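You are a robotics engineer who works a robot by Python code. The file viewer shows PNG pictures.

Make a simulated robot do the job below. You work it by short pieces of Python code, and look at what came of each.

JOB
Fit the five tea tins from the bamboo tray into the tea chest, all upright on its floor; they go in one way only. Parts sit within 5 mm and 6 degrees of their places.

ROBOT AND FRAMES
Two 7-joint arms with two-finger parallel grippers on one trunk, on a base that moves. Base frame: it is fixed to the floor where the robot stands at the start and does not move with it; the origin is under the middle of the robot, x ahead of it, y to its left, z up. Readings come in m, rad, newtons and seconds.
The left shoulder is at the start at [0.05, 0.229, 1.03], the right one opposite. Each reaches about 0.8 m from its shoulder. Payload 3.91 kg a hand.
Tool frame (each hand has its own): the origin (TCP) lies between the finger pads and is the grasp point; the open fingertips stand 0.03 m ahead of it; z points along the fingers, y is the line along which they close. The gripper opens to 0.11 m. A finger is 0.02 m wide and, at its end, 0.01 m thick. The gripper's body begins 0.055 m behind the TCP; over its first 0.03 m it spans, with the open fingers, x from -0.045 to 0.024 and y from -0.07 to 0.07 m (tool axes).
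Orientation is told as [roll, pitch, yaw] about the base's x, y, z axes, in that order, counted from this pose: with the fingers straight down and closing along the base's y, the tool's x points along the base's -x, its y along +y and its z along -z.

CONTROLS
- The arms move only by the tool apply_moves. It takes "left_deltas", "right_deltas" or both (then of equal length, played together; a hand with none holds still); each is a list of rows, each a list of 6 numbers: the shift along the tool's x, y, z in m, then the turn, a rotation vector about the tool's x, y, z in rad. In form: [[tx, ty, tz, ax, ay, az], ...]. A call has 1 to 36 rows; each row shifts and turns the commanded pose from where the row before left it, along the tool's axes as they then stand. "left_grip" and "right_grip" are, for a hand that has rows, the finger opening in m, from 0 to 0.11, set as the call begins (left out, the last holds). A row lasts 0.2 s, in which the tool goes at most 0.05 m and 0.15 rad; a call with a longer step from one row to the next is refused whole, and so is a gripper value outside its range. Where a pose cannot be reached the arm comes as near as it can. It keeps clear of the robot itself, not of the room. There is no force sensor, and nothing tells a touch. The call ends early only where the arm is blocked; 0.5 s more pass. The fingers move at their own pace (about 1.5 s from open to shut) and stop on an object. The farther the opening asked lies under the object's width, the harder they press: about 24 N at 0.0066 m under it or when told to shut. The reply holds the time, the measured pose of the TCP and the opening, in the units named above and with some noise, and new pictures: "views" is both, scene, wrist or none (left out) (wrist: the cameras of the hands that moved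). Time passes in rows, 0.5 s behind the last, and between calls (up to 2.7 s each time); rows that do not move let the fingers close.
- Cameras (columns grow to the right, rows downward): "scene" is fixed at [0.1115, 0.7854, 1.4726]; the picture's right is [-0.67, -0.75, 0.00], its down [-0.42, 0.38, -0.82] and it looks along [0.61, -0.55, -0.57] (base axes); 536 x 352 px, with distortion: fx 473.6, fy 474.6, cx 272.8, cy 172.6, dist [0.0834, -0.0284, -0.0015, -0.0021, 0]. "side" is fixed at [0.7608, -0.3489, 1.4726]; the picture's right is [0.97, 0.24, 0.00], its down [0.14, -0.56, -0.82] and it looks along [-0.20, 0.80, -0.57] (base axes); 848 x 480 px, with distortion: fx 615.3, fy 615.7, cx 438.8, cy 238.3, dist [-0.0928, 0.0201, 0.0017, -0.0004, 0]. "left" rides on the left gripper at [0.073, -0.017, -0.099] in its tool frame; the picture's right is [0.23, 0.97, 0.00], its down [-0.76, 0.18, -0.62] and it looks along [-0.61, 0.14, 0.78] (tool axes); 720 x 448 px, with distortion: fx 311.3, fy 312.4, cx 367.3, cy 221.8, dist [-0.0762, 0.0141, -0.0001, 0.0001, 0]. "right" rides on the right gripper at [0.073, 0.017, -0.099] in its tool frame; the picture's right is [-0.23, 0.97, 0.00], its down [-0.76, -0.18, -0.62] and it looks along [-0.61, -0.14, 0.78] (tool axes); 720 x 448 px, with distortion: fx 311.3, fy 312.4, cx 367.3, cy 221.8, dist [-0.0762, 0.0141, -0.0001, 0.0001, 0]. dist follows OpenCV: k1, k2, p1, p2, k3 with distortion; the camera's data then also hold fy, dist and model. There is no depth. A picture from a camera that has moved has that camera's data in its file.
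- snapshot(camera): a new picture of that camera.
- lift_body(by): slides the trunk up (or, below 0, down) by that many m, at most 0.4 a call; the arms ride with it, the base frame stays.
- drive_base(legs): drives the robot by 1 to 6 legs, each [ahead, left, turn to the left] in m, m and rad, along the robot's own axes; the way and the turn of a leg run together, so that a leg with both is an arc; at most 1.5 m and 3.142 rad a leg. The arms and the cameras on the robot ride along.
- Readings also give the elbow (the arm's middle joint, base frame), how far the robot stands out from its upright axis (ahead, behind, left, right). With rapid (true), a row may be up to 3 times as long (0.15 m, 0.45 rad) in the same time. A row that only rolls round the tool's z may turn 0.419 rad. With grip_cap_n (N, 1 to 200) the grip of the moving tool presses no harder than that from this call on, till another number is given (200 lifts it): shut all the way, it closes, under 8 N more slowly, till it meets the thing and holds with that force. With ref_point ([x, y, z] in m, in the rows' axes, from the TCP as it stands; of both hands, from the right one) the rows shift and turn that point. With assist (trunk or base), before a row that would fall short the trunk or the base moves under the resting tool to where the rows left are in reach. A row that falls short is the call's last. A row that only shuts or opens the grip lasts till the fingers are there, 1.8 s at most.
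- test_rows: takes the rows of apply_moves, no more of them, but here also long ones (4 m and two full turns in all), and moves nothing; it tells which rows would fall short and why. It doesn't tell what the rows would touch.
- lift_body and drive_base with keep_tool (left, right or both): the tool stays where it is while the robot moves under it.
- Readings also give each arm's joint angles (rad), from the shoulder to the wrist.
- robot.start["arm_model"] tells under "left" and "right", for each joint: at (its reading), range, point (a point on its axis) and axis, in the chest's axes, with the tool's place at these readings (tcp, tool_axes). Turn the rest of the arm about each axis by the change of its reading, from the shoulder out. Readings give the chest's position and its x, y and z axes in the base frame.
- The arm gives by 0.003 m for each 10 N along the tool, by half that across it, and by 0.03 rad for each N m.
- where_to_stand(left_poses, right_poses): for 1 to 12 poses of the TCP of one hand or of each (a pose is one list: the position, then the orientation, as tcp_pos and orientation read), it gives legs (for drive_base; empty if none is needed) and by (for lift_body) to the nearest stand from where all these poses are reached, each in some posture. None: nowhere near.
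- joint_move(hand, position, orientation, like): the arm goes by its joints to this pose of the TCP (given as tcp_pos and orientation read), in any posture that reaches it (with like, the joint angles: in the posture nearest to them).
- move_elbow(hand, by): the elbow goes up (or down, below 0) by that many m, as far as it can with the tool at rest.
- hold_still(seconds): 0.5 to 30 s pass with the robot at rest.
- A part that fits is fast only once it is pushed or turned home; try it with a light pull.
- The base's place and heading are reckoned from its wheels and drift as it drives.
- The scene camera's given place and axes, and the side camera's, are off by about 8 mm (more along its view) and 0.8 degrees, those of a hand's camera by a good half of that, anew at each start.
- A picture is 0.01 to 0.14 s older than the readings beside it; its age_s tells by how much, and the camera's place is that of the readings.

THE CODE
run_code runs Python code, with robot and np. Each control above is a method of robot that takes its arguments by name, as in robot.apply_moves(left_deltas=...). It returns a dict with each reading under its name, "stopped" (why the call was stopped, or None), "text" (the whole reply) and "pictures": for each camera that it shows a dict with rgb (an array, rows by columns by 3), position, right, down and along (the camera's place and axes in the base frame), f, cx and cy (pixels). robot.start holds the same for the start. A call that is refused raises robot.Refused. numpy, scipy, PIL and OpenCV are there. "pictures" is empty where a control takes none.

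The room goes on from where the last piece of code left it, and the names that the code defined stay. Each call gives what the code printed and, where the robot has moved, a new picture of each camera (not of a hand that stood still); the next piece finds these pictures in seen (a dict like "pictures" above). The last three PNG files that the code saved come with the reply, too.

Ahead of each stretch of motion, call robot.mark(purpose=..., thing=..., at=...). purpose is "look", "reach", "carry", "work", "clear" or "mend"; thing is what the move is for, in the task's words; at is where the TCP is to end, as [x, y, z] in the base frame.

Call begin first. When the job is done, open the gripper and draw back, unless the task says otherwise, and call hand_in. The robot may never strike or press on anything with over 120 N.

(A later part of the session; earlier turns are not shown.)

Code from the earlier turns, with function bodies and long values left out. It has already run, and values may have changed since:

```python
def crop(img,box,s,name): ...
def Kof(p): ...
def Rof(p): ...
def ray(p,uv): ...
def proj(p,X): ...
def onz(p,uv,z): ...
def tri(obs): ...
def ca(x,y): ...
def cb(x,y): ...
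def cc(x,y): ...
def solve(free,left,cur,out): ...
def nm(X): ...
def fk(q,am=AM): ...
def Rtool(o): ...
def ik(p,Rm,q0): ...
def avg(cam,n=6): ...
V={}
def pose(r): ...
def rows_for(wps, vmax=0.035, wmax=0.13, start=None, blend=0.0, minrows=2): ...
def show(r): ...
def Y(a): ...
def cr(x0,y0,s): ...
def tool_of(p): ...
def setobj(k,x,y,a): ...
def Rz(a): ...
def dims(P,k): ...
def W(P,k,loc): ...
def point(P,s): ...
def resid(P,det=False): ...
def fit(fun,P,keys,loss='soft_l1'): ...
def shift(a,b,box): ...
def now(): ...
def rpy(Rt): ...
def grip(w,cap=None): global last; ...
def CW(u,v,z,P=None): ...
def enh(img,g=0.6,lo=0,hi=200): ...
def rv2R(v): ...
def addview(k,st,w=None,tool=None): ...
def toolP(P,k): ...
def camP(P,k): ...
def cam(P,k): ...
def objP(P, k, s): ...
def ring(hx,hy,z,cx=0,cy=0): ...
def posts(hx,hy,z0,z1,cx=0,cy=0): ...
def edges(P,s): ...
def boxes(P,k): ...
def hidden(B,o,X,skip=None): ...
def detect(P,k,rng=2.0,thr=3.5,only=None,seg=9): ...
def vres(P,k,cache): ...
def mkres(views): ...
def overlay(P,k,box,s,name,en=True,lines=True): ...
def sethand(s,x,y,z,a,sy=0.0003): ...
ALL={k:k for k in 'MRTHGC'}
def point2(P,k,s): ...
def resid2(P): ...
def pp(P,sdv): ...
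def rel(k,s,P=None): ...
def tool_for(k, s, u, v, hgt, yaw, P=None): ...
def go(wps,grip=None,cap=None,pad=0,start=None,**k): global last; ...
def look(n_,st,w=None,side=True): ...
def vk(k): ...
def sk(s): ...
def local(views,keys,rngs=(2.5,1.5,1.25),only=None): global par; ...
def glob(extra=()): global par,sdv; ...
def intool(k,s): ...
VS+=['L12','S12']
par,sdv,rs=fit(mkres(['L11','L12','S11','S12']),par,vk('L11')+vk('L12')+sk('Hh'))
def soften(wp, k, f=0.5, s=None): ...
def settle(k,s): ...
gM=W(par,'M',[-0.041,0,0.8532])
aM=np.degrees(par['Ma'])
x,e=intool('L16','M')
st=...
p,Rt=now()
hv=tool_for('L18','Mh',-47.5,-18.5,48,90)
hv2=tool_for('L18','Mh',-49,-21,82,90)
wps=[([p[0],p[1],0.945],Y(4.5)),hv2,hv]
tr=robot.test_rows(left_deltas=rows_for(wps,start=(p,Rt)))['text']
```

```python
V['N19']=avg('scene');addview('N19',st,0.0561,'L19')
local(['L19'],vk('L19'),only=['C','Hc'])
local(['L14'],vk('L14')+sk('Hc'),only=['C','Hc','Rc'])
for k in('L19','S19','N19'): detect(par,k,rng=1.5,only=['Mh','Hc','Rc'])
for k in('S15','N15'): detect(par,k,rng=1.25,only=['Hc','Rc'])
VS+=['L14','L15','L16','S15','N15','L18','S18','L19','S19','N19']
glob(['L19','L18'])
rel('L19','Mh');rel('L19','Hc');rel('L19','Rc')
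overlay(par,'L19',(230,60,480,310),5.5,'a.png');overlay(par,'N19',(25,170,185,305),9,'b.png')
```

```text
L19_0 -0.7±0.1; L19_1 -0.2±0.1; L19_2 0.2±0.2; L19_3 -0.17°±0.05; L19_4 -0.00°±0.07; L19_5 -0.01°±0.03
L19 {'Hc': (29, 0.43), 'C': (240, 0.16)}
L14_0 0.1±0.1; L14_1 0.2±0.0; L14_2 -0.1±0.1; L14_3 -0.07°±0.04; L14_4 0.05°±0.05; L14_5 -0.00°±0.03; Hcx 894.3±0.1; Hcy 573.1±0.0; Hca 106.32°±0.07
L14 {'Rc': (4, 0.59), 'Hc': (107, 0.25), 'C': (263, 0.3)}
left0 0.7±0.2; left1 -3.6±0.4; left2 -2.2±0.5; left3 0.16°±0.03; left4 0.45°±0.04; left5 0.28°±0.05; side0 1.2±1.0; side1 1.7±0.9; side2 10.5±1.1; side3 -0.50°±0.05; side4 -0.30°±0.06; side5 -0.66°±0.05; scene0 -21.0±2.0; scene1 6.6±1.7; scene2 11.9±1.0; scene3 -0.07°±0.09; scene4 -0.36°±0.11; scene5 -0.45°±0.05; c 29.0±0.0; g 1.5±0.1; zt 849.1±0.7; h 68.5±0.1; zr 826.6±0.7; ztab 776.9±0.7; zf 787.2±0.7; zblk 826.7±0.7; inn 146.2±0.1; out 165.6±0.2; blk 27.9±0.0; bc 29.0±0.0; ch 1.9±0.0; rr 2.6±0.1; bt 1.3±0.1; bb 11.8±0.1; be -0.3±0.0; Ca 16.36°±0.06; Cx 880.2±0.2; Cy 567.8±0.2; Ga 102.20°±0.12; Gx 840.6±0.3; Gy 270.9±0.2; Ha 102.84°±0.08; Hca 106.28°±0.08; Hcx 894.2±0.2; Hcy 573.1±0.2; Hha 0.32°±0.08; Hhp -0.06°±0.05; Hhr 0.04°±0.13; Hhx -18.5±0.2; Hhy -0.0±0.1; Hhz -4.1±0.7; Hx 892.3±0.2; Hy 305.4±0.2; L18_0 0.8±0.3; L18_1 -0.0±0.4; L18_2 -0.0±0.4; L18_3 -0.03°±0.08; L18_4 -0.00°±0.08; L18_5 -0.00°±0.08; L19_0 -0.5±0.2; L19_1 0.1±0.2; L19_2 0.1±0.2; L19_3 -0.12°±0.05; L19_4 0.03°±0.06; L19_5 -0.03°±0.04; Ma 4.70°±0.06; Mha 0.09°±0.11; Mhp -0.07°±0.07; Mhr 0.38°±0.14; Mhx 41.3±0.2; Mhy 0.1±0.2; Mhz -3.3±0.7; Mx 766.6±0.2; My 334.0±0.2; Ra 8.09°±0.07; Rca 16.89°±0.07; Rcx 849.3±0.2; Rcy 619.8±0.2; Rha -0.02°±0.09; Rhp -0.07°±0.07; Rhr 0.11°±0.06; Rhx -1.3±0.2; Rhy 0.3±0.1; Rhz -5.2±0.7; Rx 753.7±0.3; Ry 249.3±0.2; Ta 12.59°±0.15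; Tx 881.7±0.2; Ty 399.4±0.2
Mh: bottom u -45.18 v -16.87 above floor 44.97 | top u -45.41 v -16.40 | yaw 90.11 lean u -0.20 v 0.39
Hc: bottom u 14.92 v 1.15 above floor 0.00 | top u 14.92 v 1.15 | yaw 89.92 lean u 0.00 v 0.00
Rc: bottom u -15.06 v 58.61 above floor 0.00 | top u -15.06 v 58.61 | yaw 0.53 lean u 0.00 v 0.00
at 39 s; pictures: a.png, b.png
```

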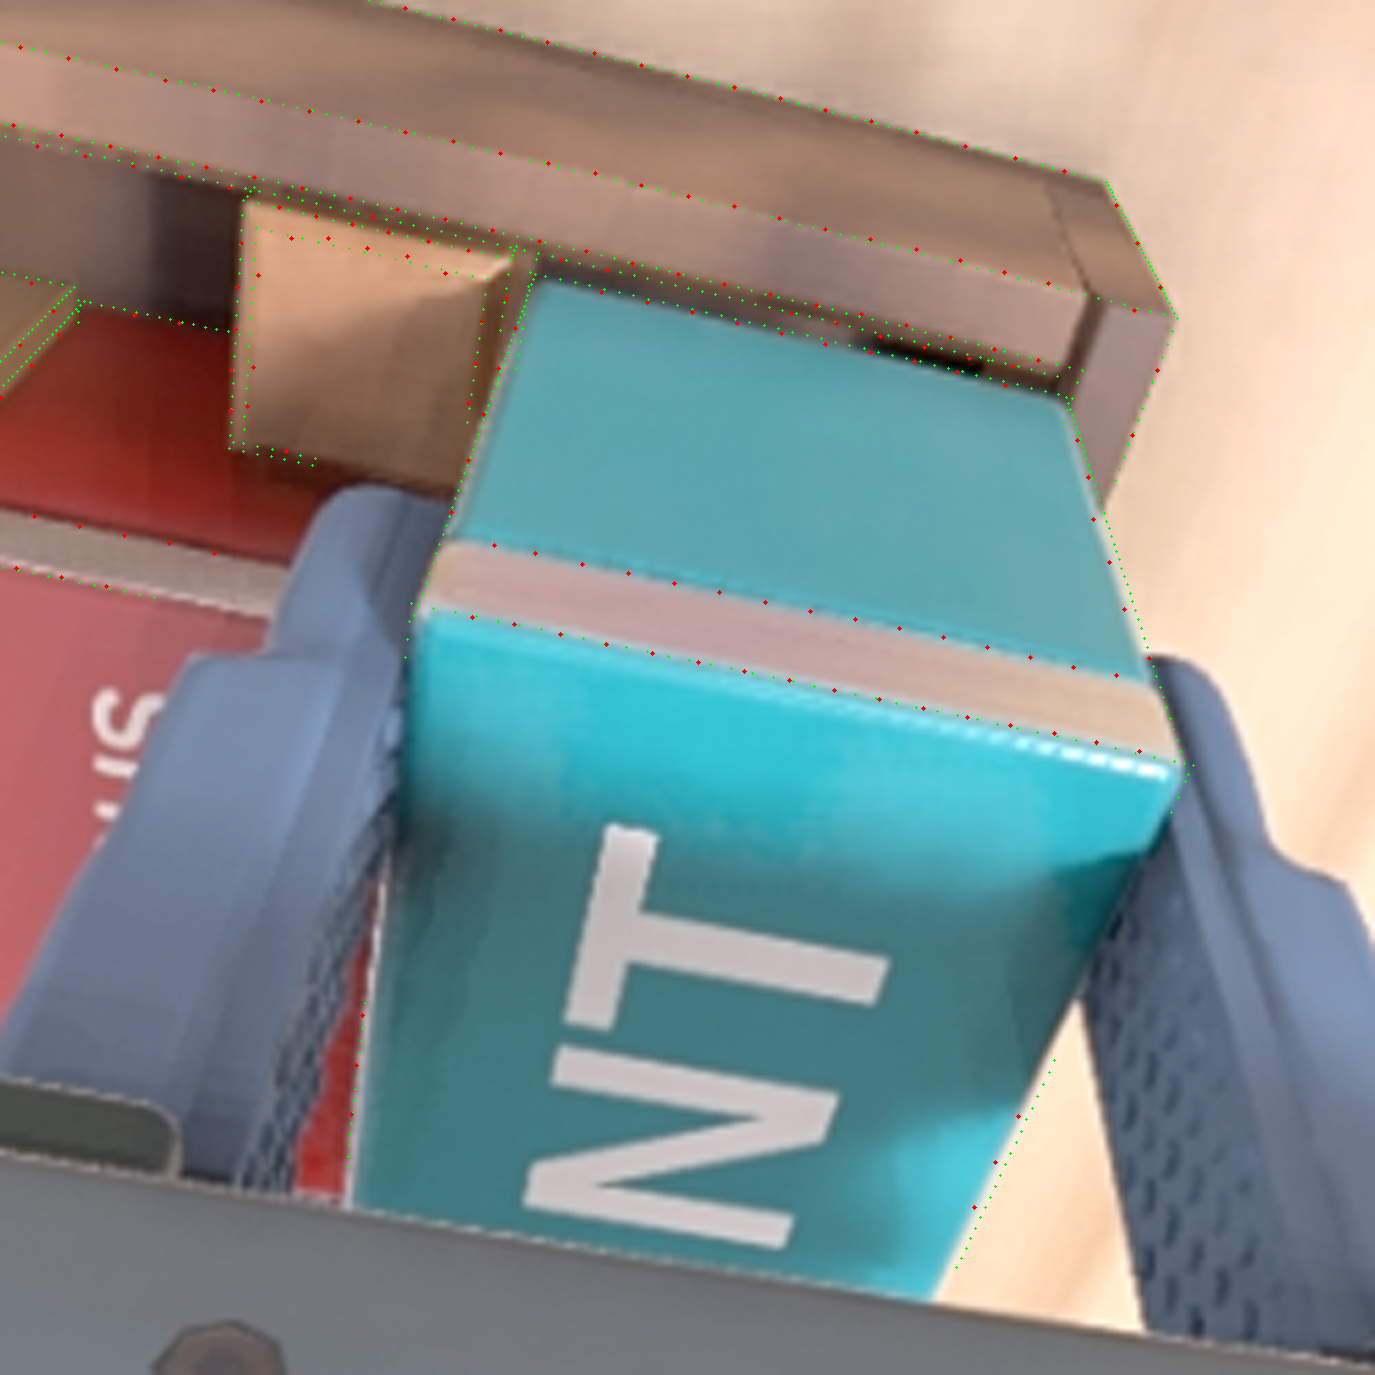

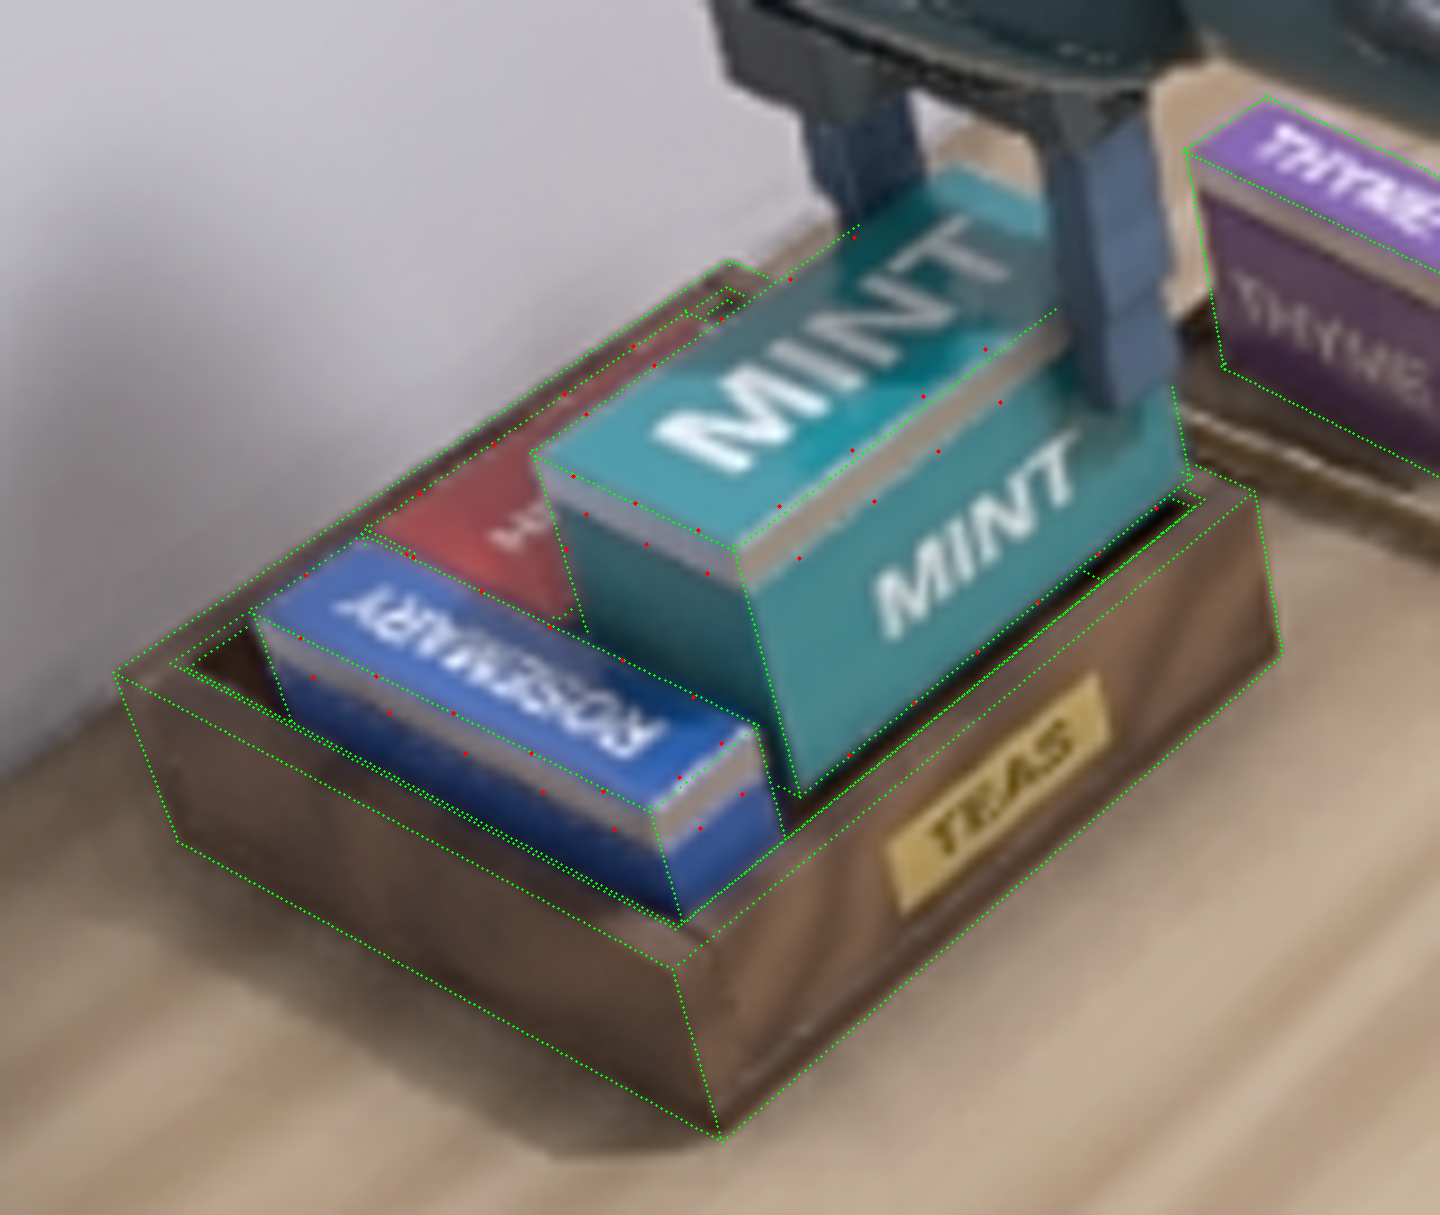

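```python
go([soften(tool_for('L19','Mh',-43.5,-14.4,43,90),'L19',0.5,'Mh'),soften(tool_for('L19','Mh',-43.5,-14.4,28,90),'L19',0.5,'Mh')],start=toolP(par,'L19'),vmax=0.005)
look(20,st)
print(shift(V['L20'],V['L19'],(315,175,420,280)))
local(['L20'],vk('L20'),only=['C','Hc']);rel('L20','Mh')
overlay(par,'L20',(100,30,500,310),4,'a.png');overlay(par,'S20',(530,180,710,330),8,'b.png')
```

```text
5 rows
t 40.3 stopped None pos [0.8541, 0.5003, 0.8891] ori deg [ -0.29  -0.17 106.34] w 0.0561 
 q [0.468, 2.203, -1.023, 1.592, 2.164, -1.166, 2.26] elbow [0.5875, 0.5953, 1.185] chest [0.1972, 0.2999, 1.0298] base [0.193, 0.3001, -0.96]
 cam-tool [0.8525 0.5012 0.8889] [-3.2000e-01 -6.0000e-02  1.0639e+02] err mm [-1.7 -1.   1.8] deg [ 0.16 -0.33  0.06]
((0.029445818816725478, 0.01656079222446749), 1.0027393398625042)
L20_0 1.0±0.1; L20_1 -0.2±0.1; L20_2 -0.5±0.1; L20_3 -0.17°±0.05; L20_4 0.01°±0.06; L20_5 -0.02°±0.03
L20 {'Hc': (30, 0.18), 'C': (253, 0.17)}
Mh: bottom u -44.84 v -15.32 above floor 29.35 | top u -44.70 v -15.28 | yaw 90.10 lean u 0.12 v 0.03
at 40 s; pictures: scene, left, side, a.png, b.png
```

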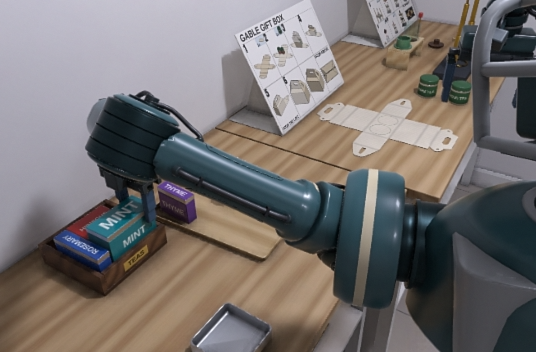

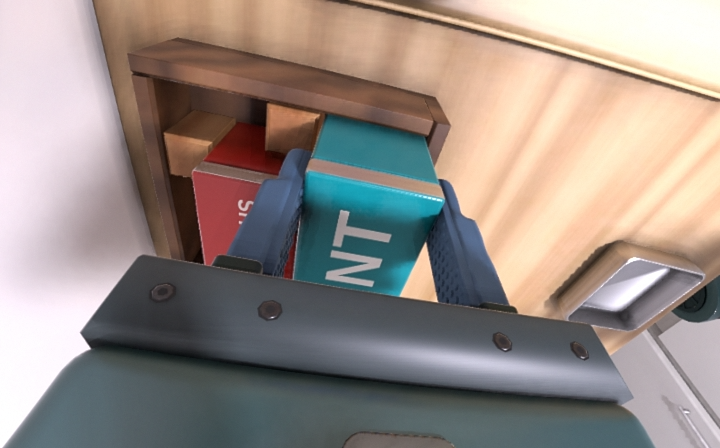

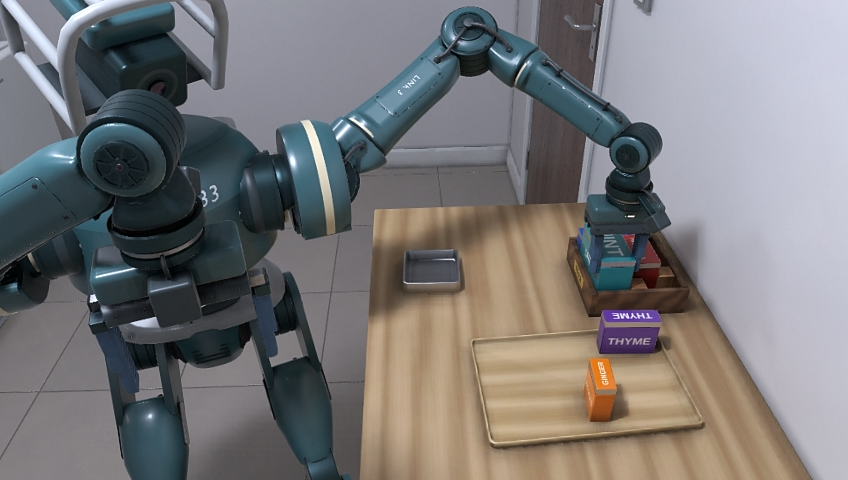

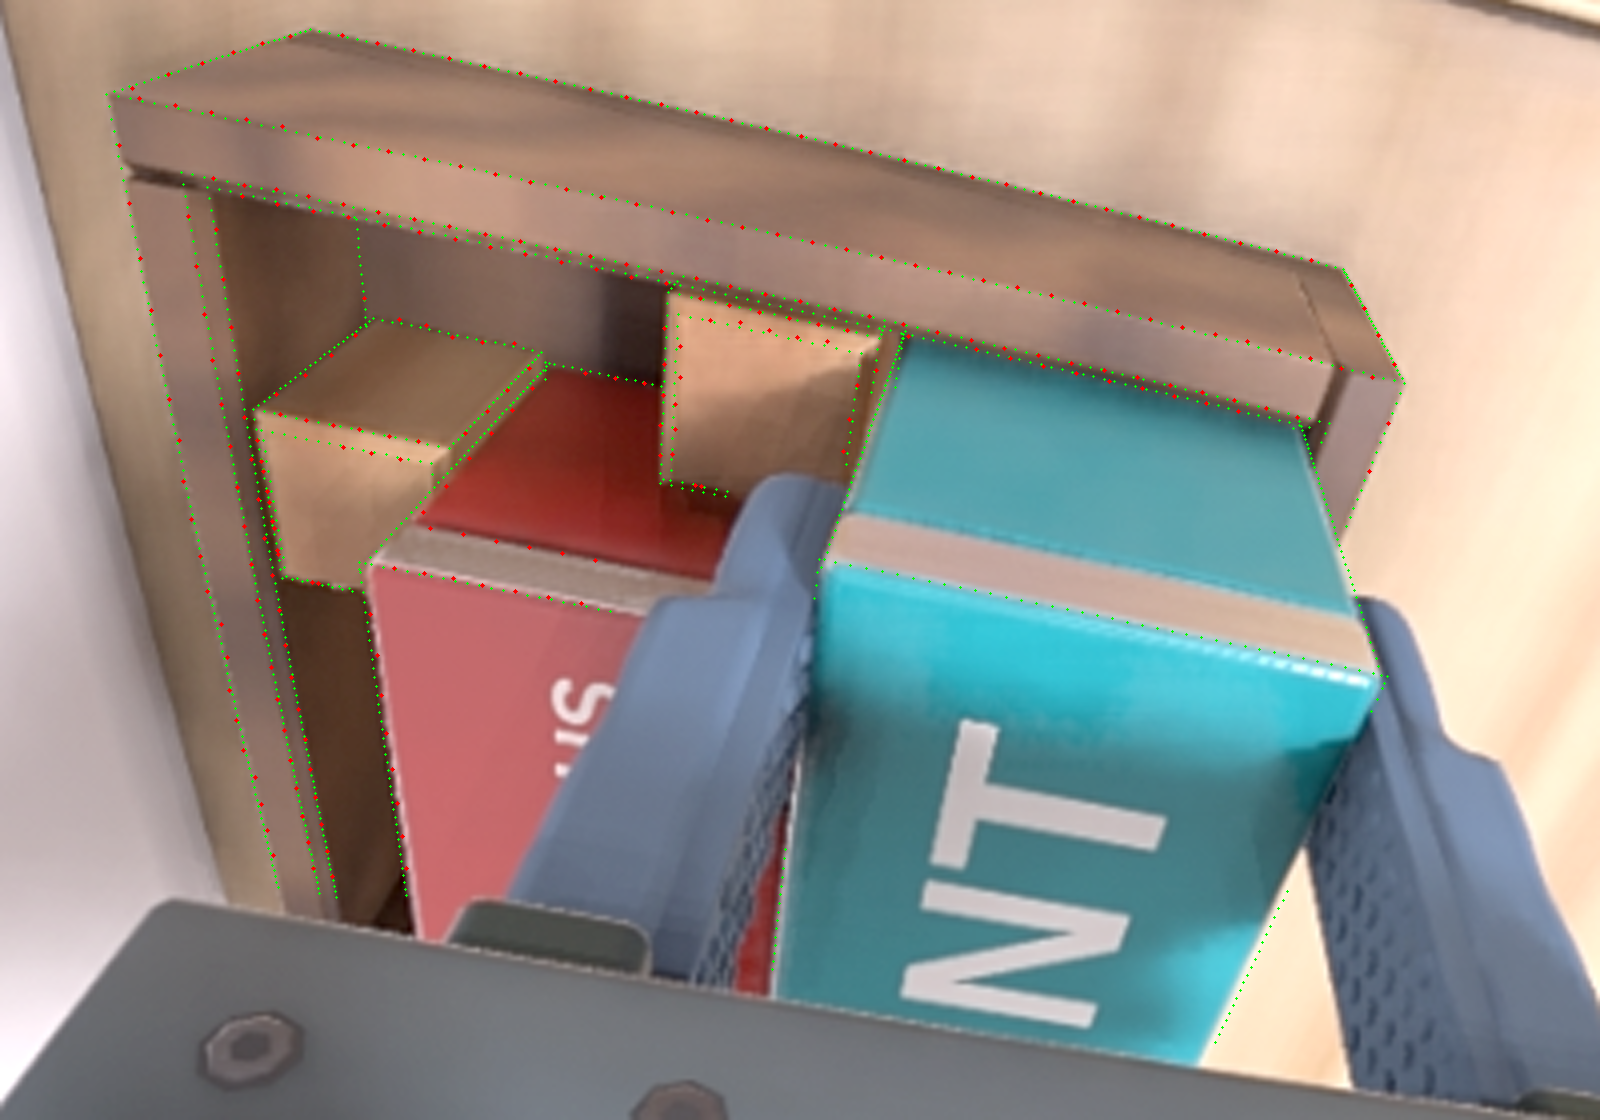

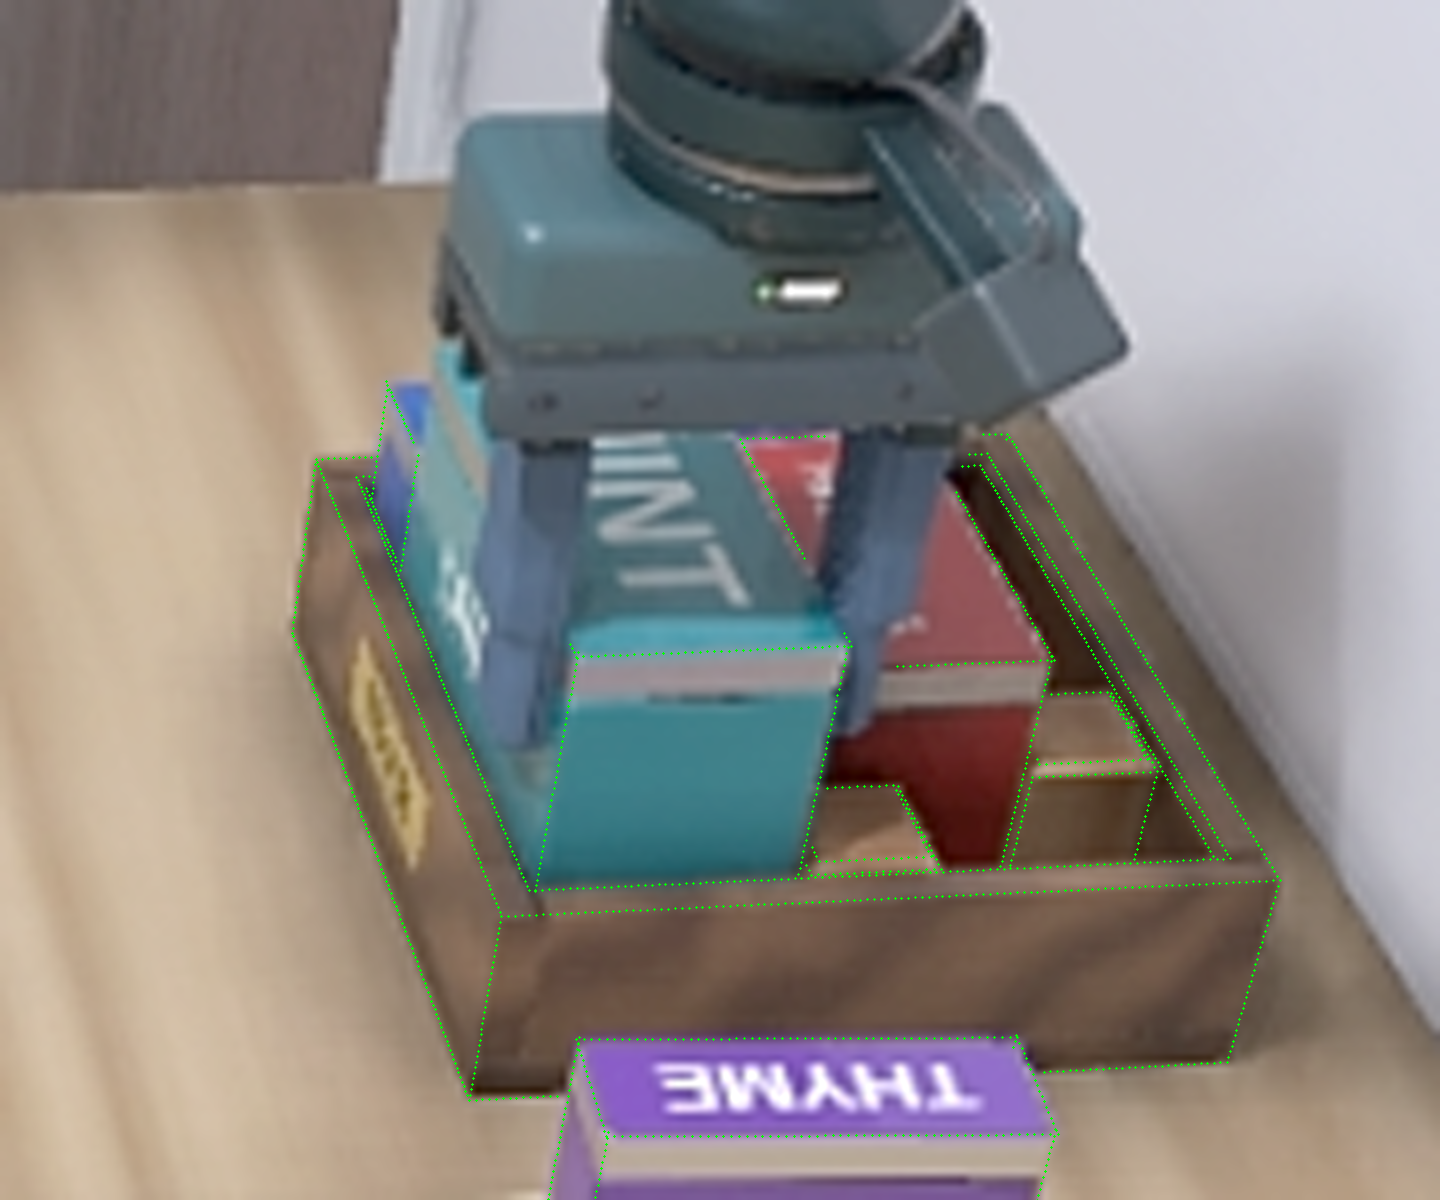

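```python
go([soften(tool_for('L20','Mh',-43.8,-14.7,22,90),'L20',0,'Mh'),soften(tool_for('L20','Mh',-43.8,-14.7,-0.2,90),'L20',0,'Mh')],start=toolP(par,'L20'),vmax=0.008)
look(21,st)
print(shift(V['L21'],V['L19'],(315,175,420,280)))
local(['L21'],vk('L21'),only=['C','Hc']);rel('L21','Mh')
overlay(par,'L21',(80,30,480,310),4,'a.png');overlay(par,'S21',(530,180,710,330),8,'b.png')
```

```text
5 rows
t 41.7 stopped None pos [0.8548, 0.5015, 0.86] ori deg [-1.7000e-01 -6.0000e-02  1.0634e+02] w 0.0561 
 q [0.466, 2.157, -1.073, 1.593, 2.142, -1.101, 2.265] elbow [0.5968, 0.596, 1.1736] chest [0.1971, 0.2999, 1.0298] base [0.193, 0.3001, -0.96]
 cam-tool [0.8541 0.5007 0.8602] [-3.1000e-01  1.0000e-02  1.0642e+02] err mm [-0.  -1.1  1.4] deg [-0.06 -0.09  0.05]
((0.03722339536626862, 0.030343885186496777), 1.00035541039599)
L21_0 0.5±0.1; L21_1 1.7±0.1; L21_2 -0.8±0.1; L21_3 -0.18°±0.04; L21_4 0.03°±0.06; L21_5 -0.05°±0.03
L21 {'Hc': (27, 0.39), 'C': (265, 0.17)}
Mh: bottom u -43.28 v -14.29 above floor 0.35 | top u -43.12 v -14.17 | yaw 90.10 lean u 0.14 v 0.10
at 42 s; pictures: scene, left, side, a.png, b.png
```

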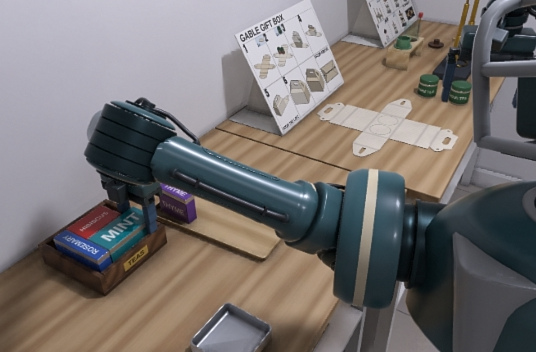

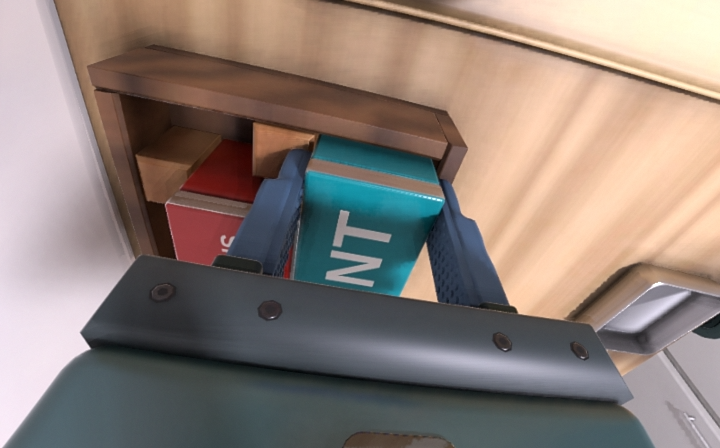

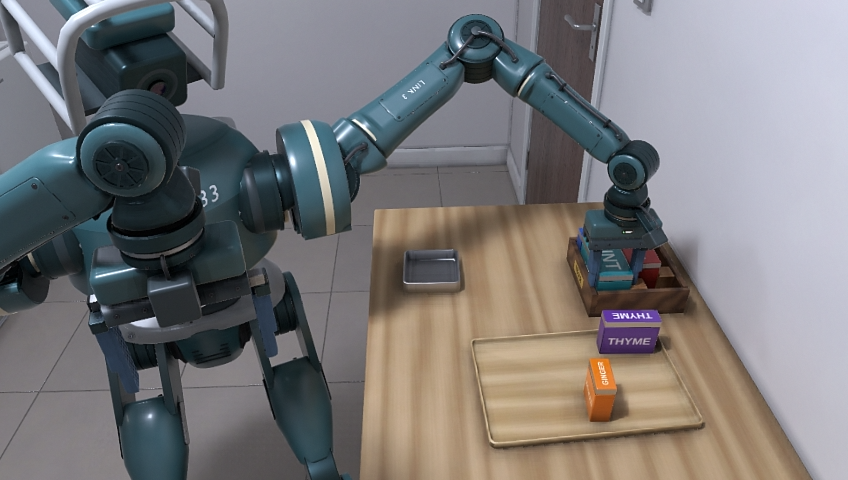

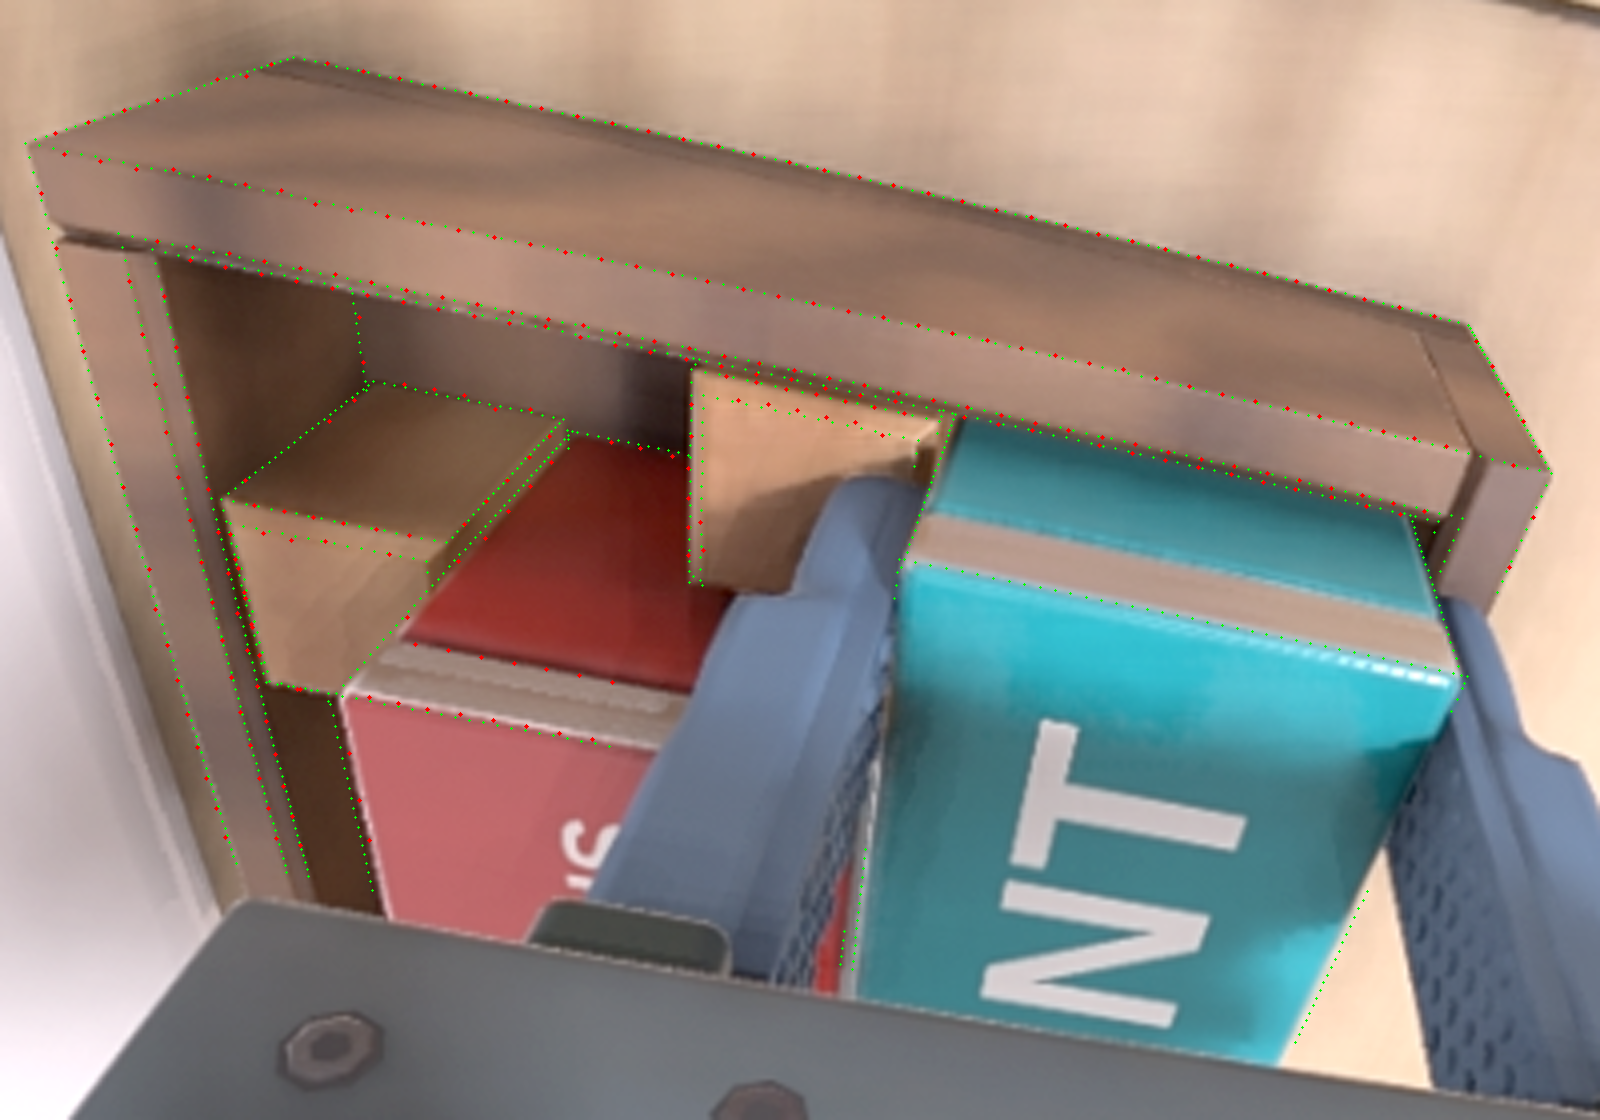

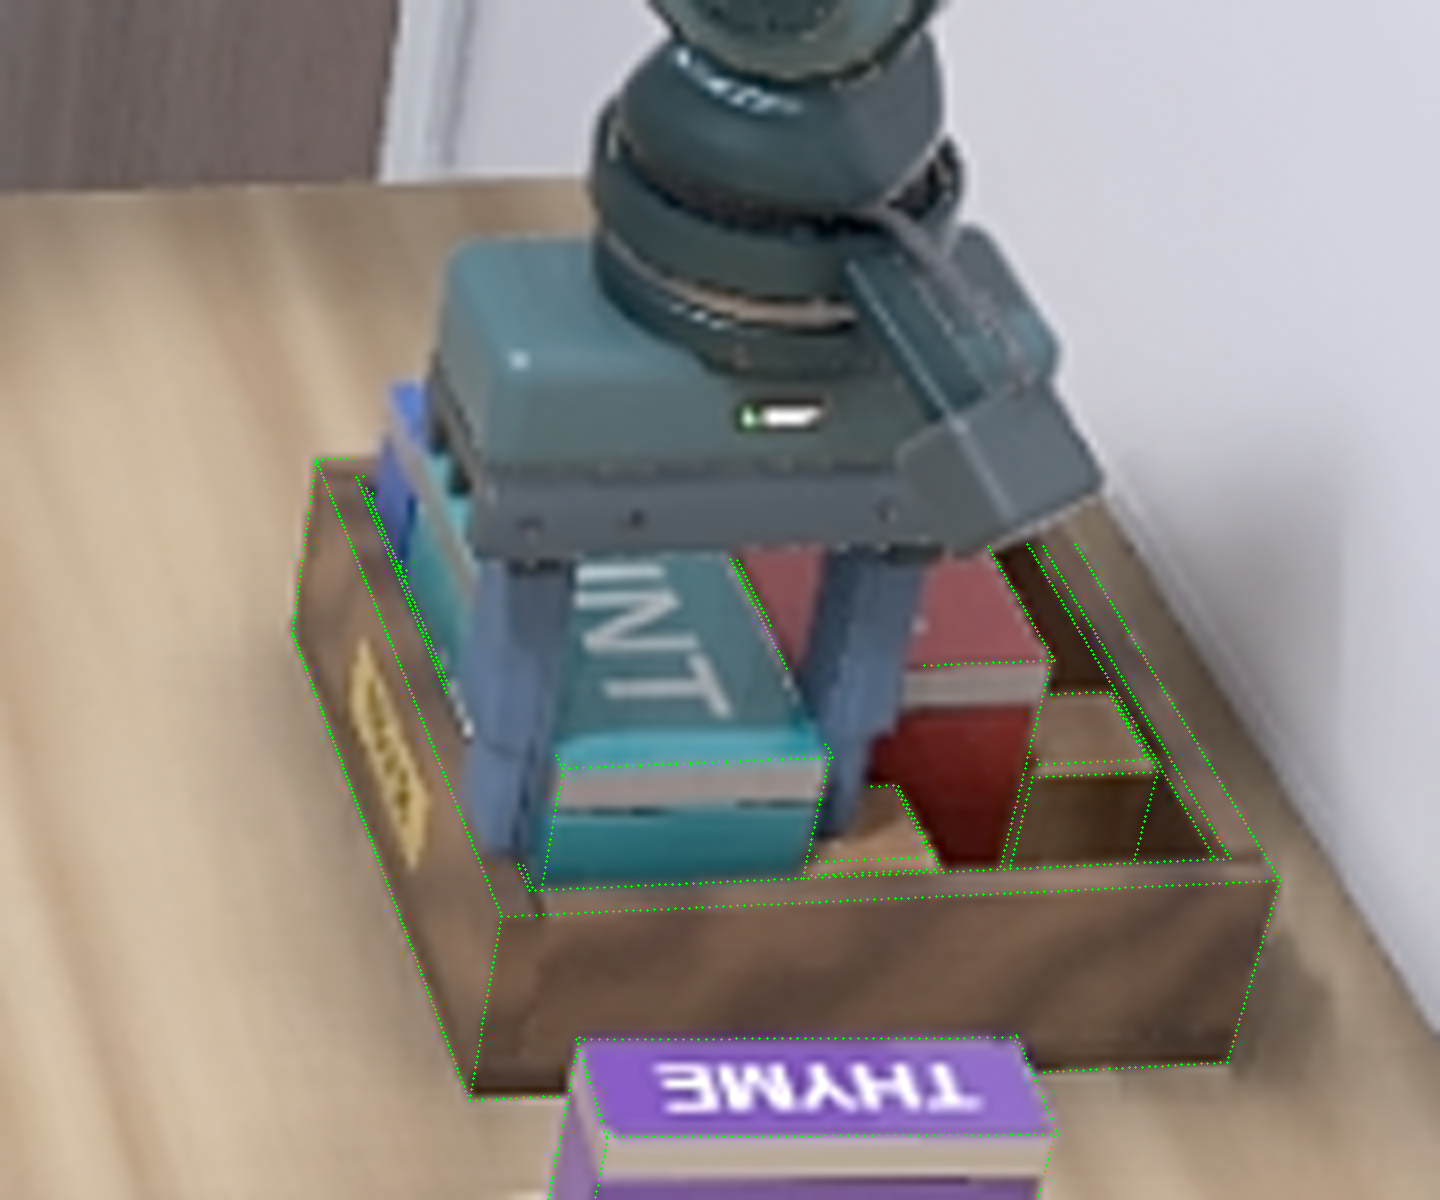

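```python
settle('L21','Mh')
p,Rt=now()
robot.mark(purpose="clear",thing="mint tea tin",at=[float(p[0]),float(p[1]),0.91])
grip(0.068)
st={**ALL,'R':'Rc','H':'Hc','M':'Mc'}
look(22,st)
gT=W(par,'T',[0,0,0.8545]);aT=np.degrees(par['Ta'])+90
robot.mark(purpose="reach",thing="thyme tea tin",at=[float(x) for x in gT])
wps=[([p[0],p[1],0.915],Y(106.4)),([gT[0],gT[1],0.912],Y(aT)),([gT[0],gT[1],0.90],Y(aT))]
tr=robot.test_rows(left_deltas=rows_for(wps,start=now(),vmax=0.025))['text'];print(tr)
if 'every row' in tr:
    # the wide opening only reaches the neighbours' sides after the fingertips are above them
    go(wps,vmax=0.025)
    look(23,st)
    local(['L23'],vk('L23'),only=['G','T','C']);intool('L23','T')
    overlay(par,'L23',(150,0,650,320),3.2,'a.png');overlay(par,'S23',(550,200,720,370),7,'b.png')
```

```text
t 42.3 stopped None pos [0.8548, 0.5015, 0.86] ori deg [-1.7000e-01 -6.0000e-02  1.0634e+02] w 0.0678 
 q [0.466, 2.157, -1.073, 1.593, 2.142, -1.101, 2.265] elbow [0.5968, 0.596, 1.1736] chest [0.1971, 0.2999, 1.0298] base [0.193, 0.3001, -0.96]
 cam-tool [0.8542 0.5007 0.8602] [-3.0000e-01  3.0000e-02  1.0642e+02]
every row is in reach
9 rows
t 44.5 stopped None pos [0.8837, 0.4005, 0.8992] ori deg [-6.0000e-02  1.1000e-01  1.0239e+02] w 0.0678 
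 q [0.175, 2.061, -0.574, 1.503, 2.101, -1.269, 2.412] elbow [0.6397, 0.5555, 1.1687] chest [0.1971, 0.3, 1.0296] base [0.193, 0.3001, -0.96]
 cam-tool [0.8829 0.3999 0.8996] [ -0.12   0.19 102.46] err mm [ 1.2  0.6 -0.4] deg [-0.12  0.19 -0.13]
L23_0 -0.1±0.1; L23_1 0.9±0.1; L23_2 -0.8±0.1; L23_3 -0.14°±0.04; L23_4 0.01°±0.06; L23_5 -0.00°±0.04
L23 {'T': (74, 0.15), 'G': (15, 0.47), 'C': (77, 0.23)}
T in hand frame [ -0.9    1.4  -49.76] [-8.987e+01  8.000e-02  3.300e-01]
at 45 s; pictures: scene, left, side, a.png, b.png
```

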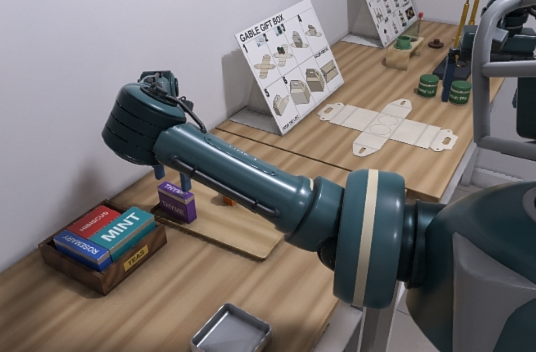

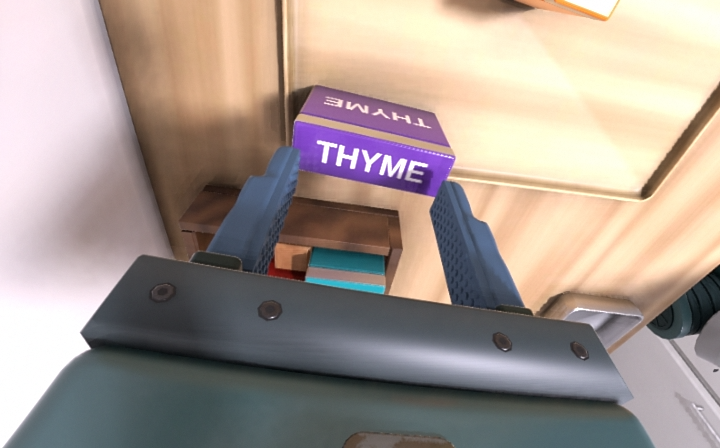

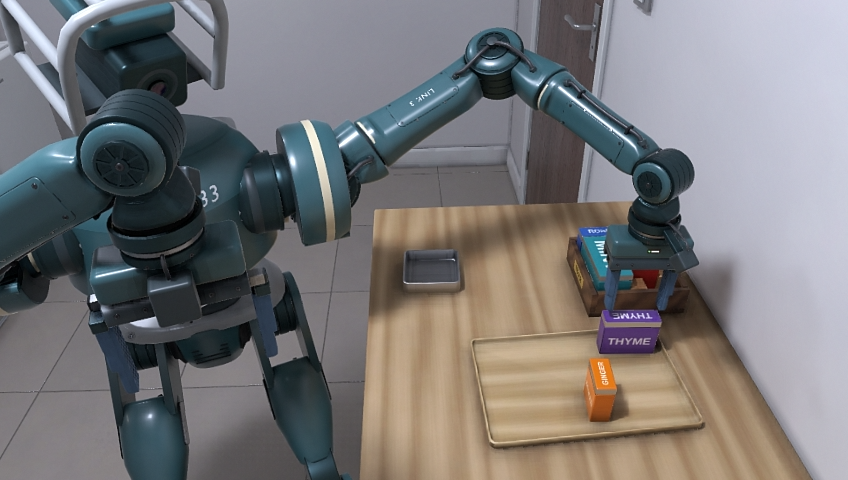

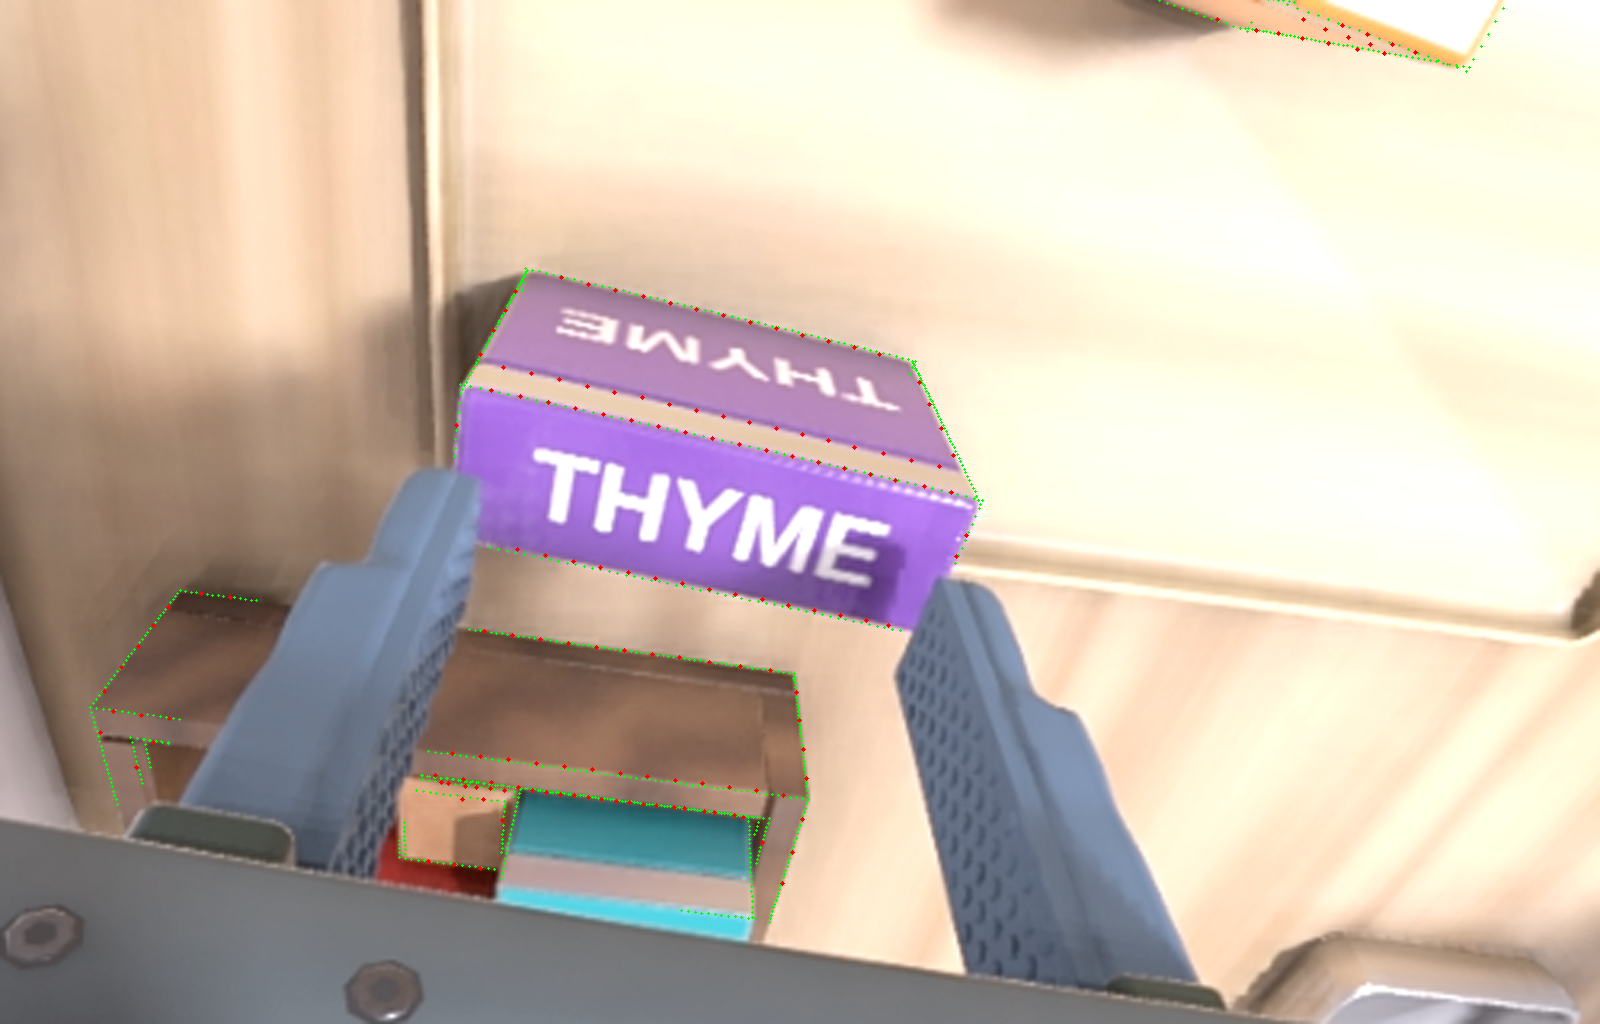

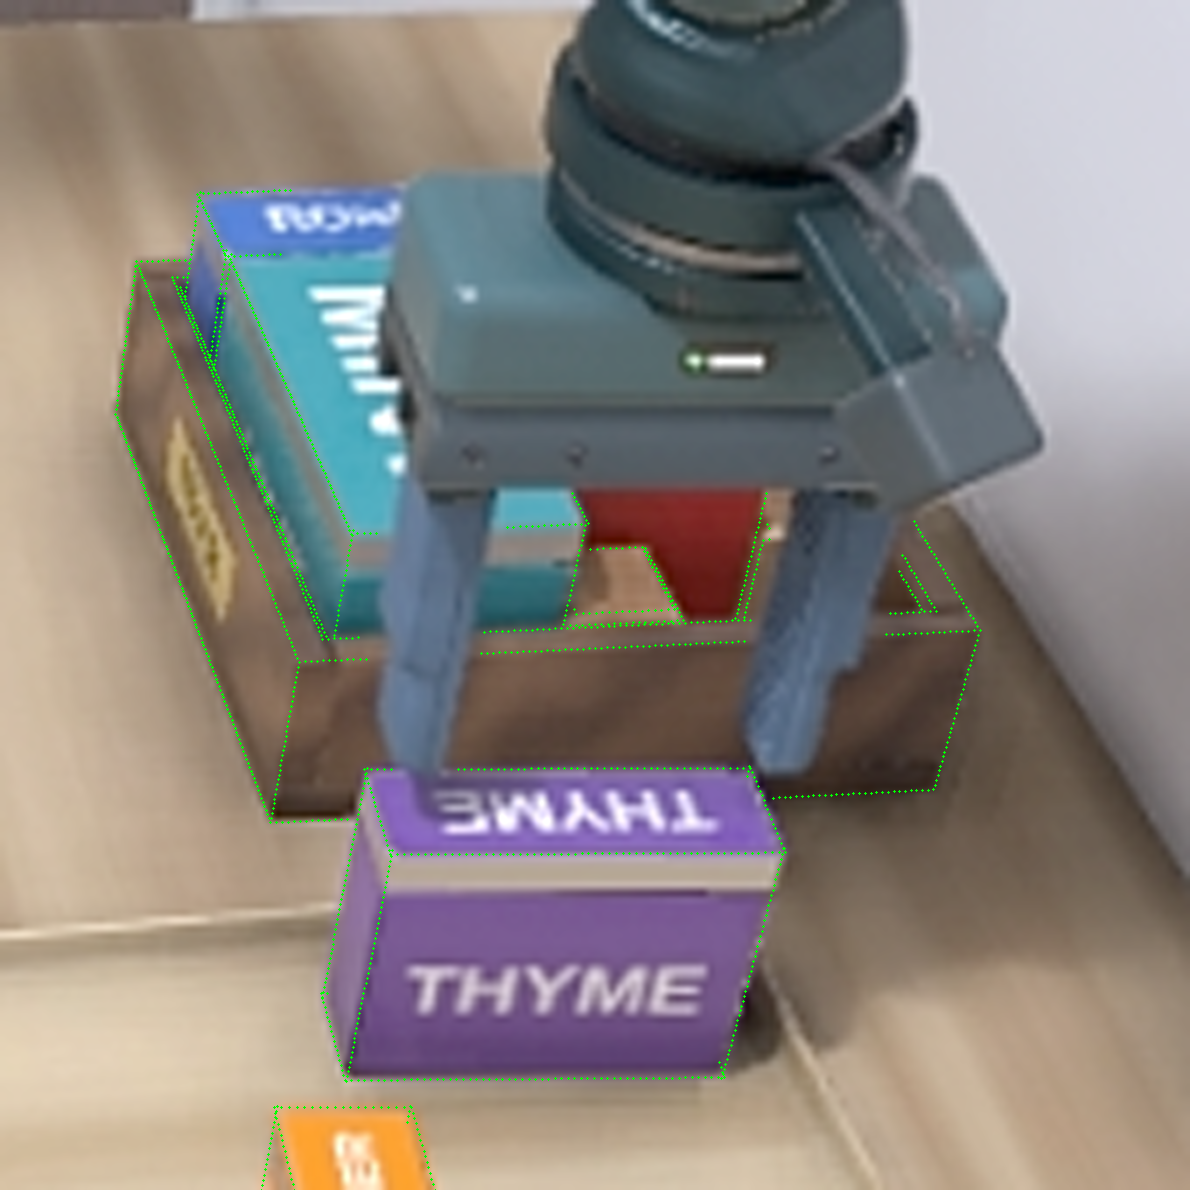

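```python
VS+=['L23']
par,sdv,rs=fit(mkres(VS),par,vk('L23')+sk('T')+sk('G'));pp(par,sdv)
gT=W(par,'T',[0,0,0.8545]);aT=np.degrees(par['Ta'])+90
s0=toolP(par,'L23');mid=([gT[0],gT[1],0.887],Y(aT))
rows=rows_for([mid],start=s0,vmax=0.004)
rows+=rows_for([(gT,Y(aT))],start=(np.array(mid[0]),Rtool(mid[1])),vmax=0.016)
print(np.round(np.array(rows)[:,2]*1e3,1))
last=robot.apply_moves(left_deltas=rows,left_grip=0.102);show(last)
look(24,st)
local(['L24'],vk('L24'),only=['T','C','G']);x,e=intool('L24','T')
overlay(par,'L24',(150,0,650,320),3.2,'a.png')
```

```text
L23_0 -0.1±0.1; L23_1 0.8±0.1; L23_2 -0.8±0.1; L23_3 -0.11°±0.04; L23_4 0.03°±0.06; L23_5 -0.02°±0.04; Tx 881.8±0.1; Ty 399.3±0.0; Ta 12.49°±0.07; Gx 840.6±0.0; Gy 270.9±0.0; Ga 102.22°±0.10
[ 1.1  3.1  3.3  3.1  1.1  4.2 12.1 12.1  4.2]
t 46.8 stopped None pos [0.8821, 0.3991, 0.855] ori deg [  0.23  -0.29 102.33] w 0.1015 
 q [0.122, 2.007, -0.604, 1.524, 2.066, -1.175, 2.436] elbow [0.6455, 0.5492, 1.1544] chest [0.1973, 0.3, 1.0308] base [0.193, 0.3001, -0.96]
L24_0 0.3±0.1; L24_1 0.1±0.1; L24_2 -0.2±0.1; L24_3 0.90°±0.07; L24_4 0.08°±0.08; L24_5 -0.04°±0.06
L24 {'T': (67, 0.54), 'G': (30, 0.18), 'C': (7, 0.23)}
T in hand frame [ 1.03 -1.5  -3.59] [-8.989e+01 -5.000e-02 -1.030e+00]
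at 47 s; pictures: scene, left, side, a.png
```

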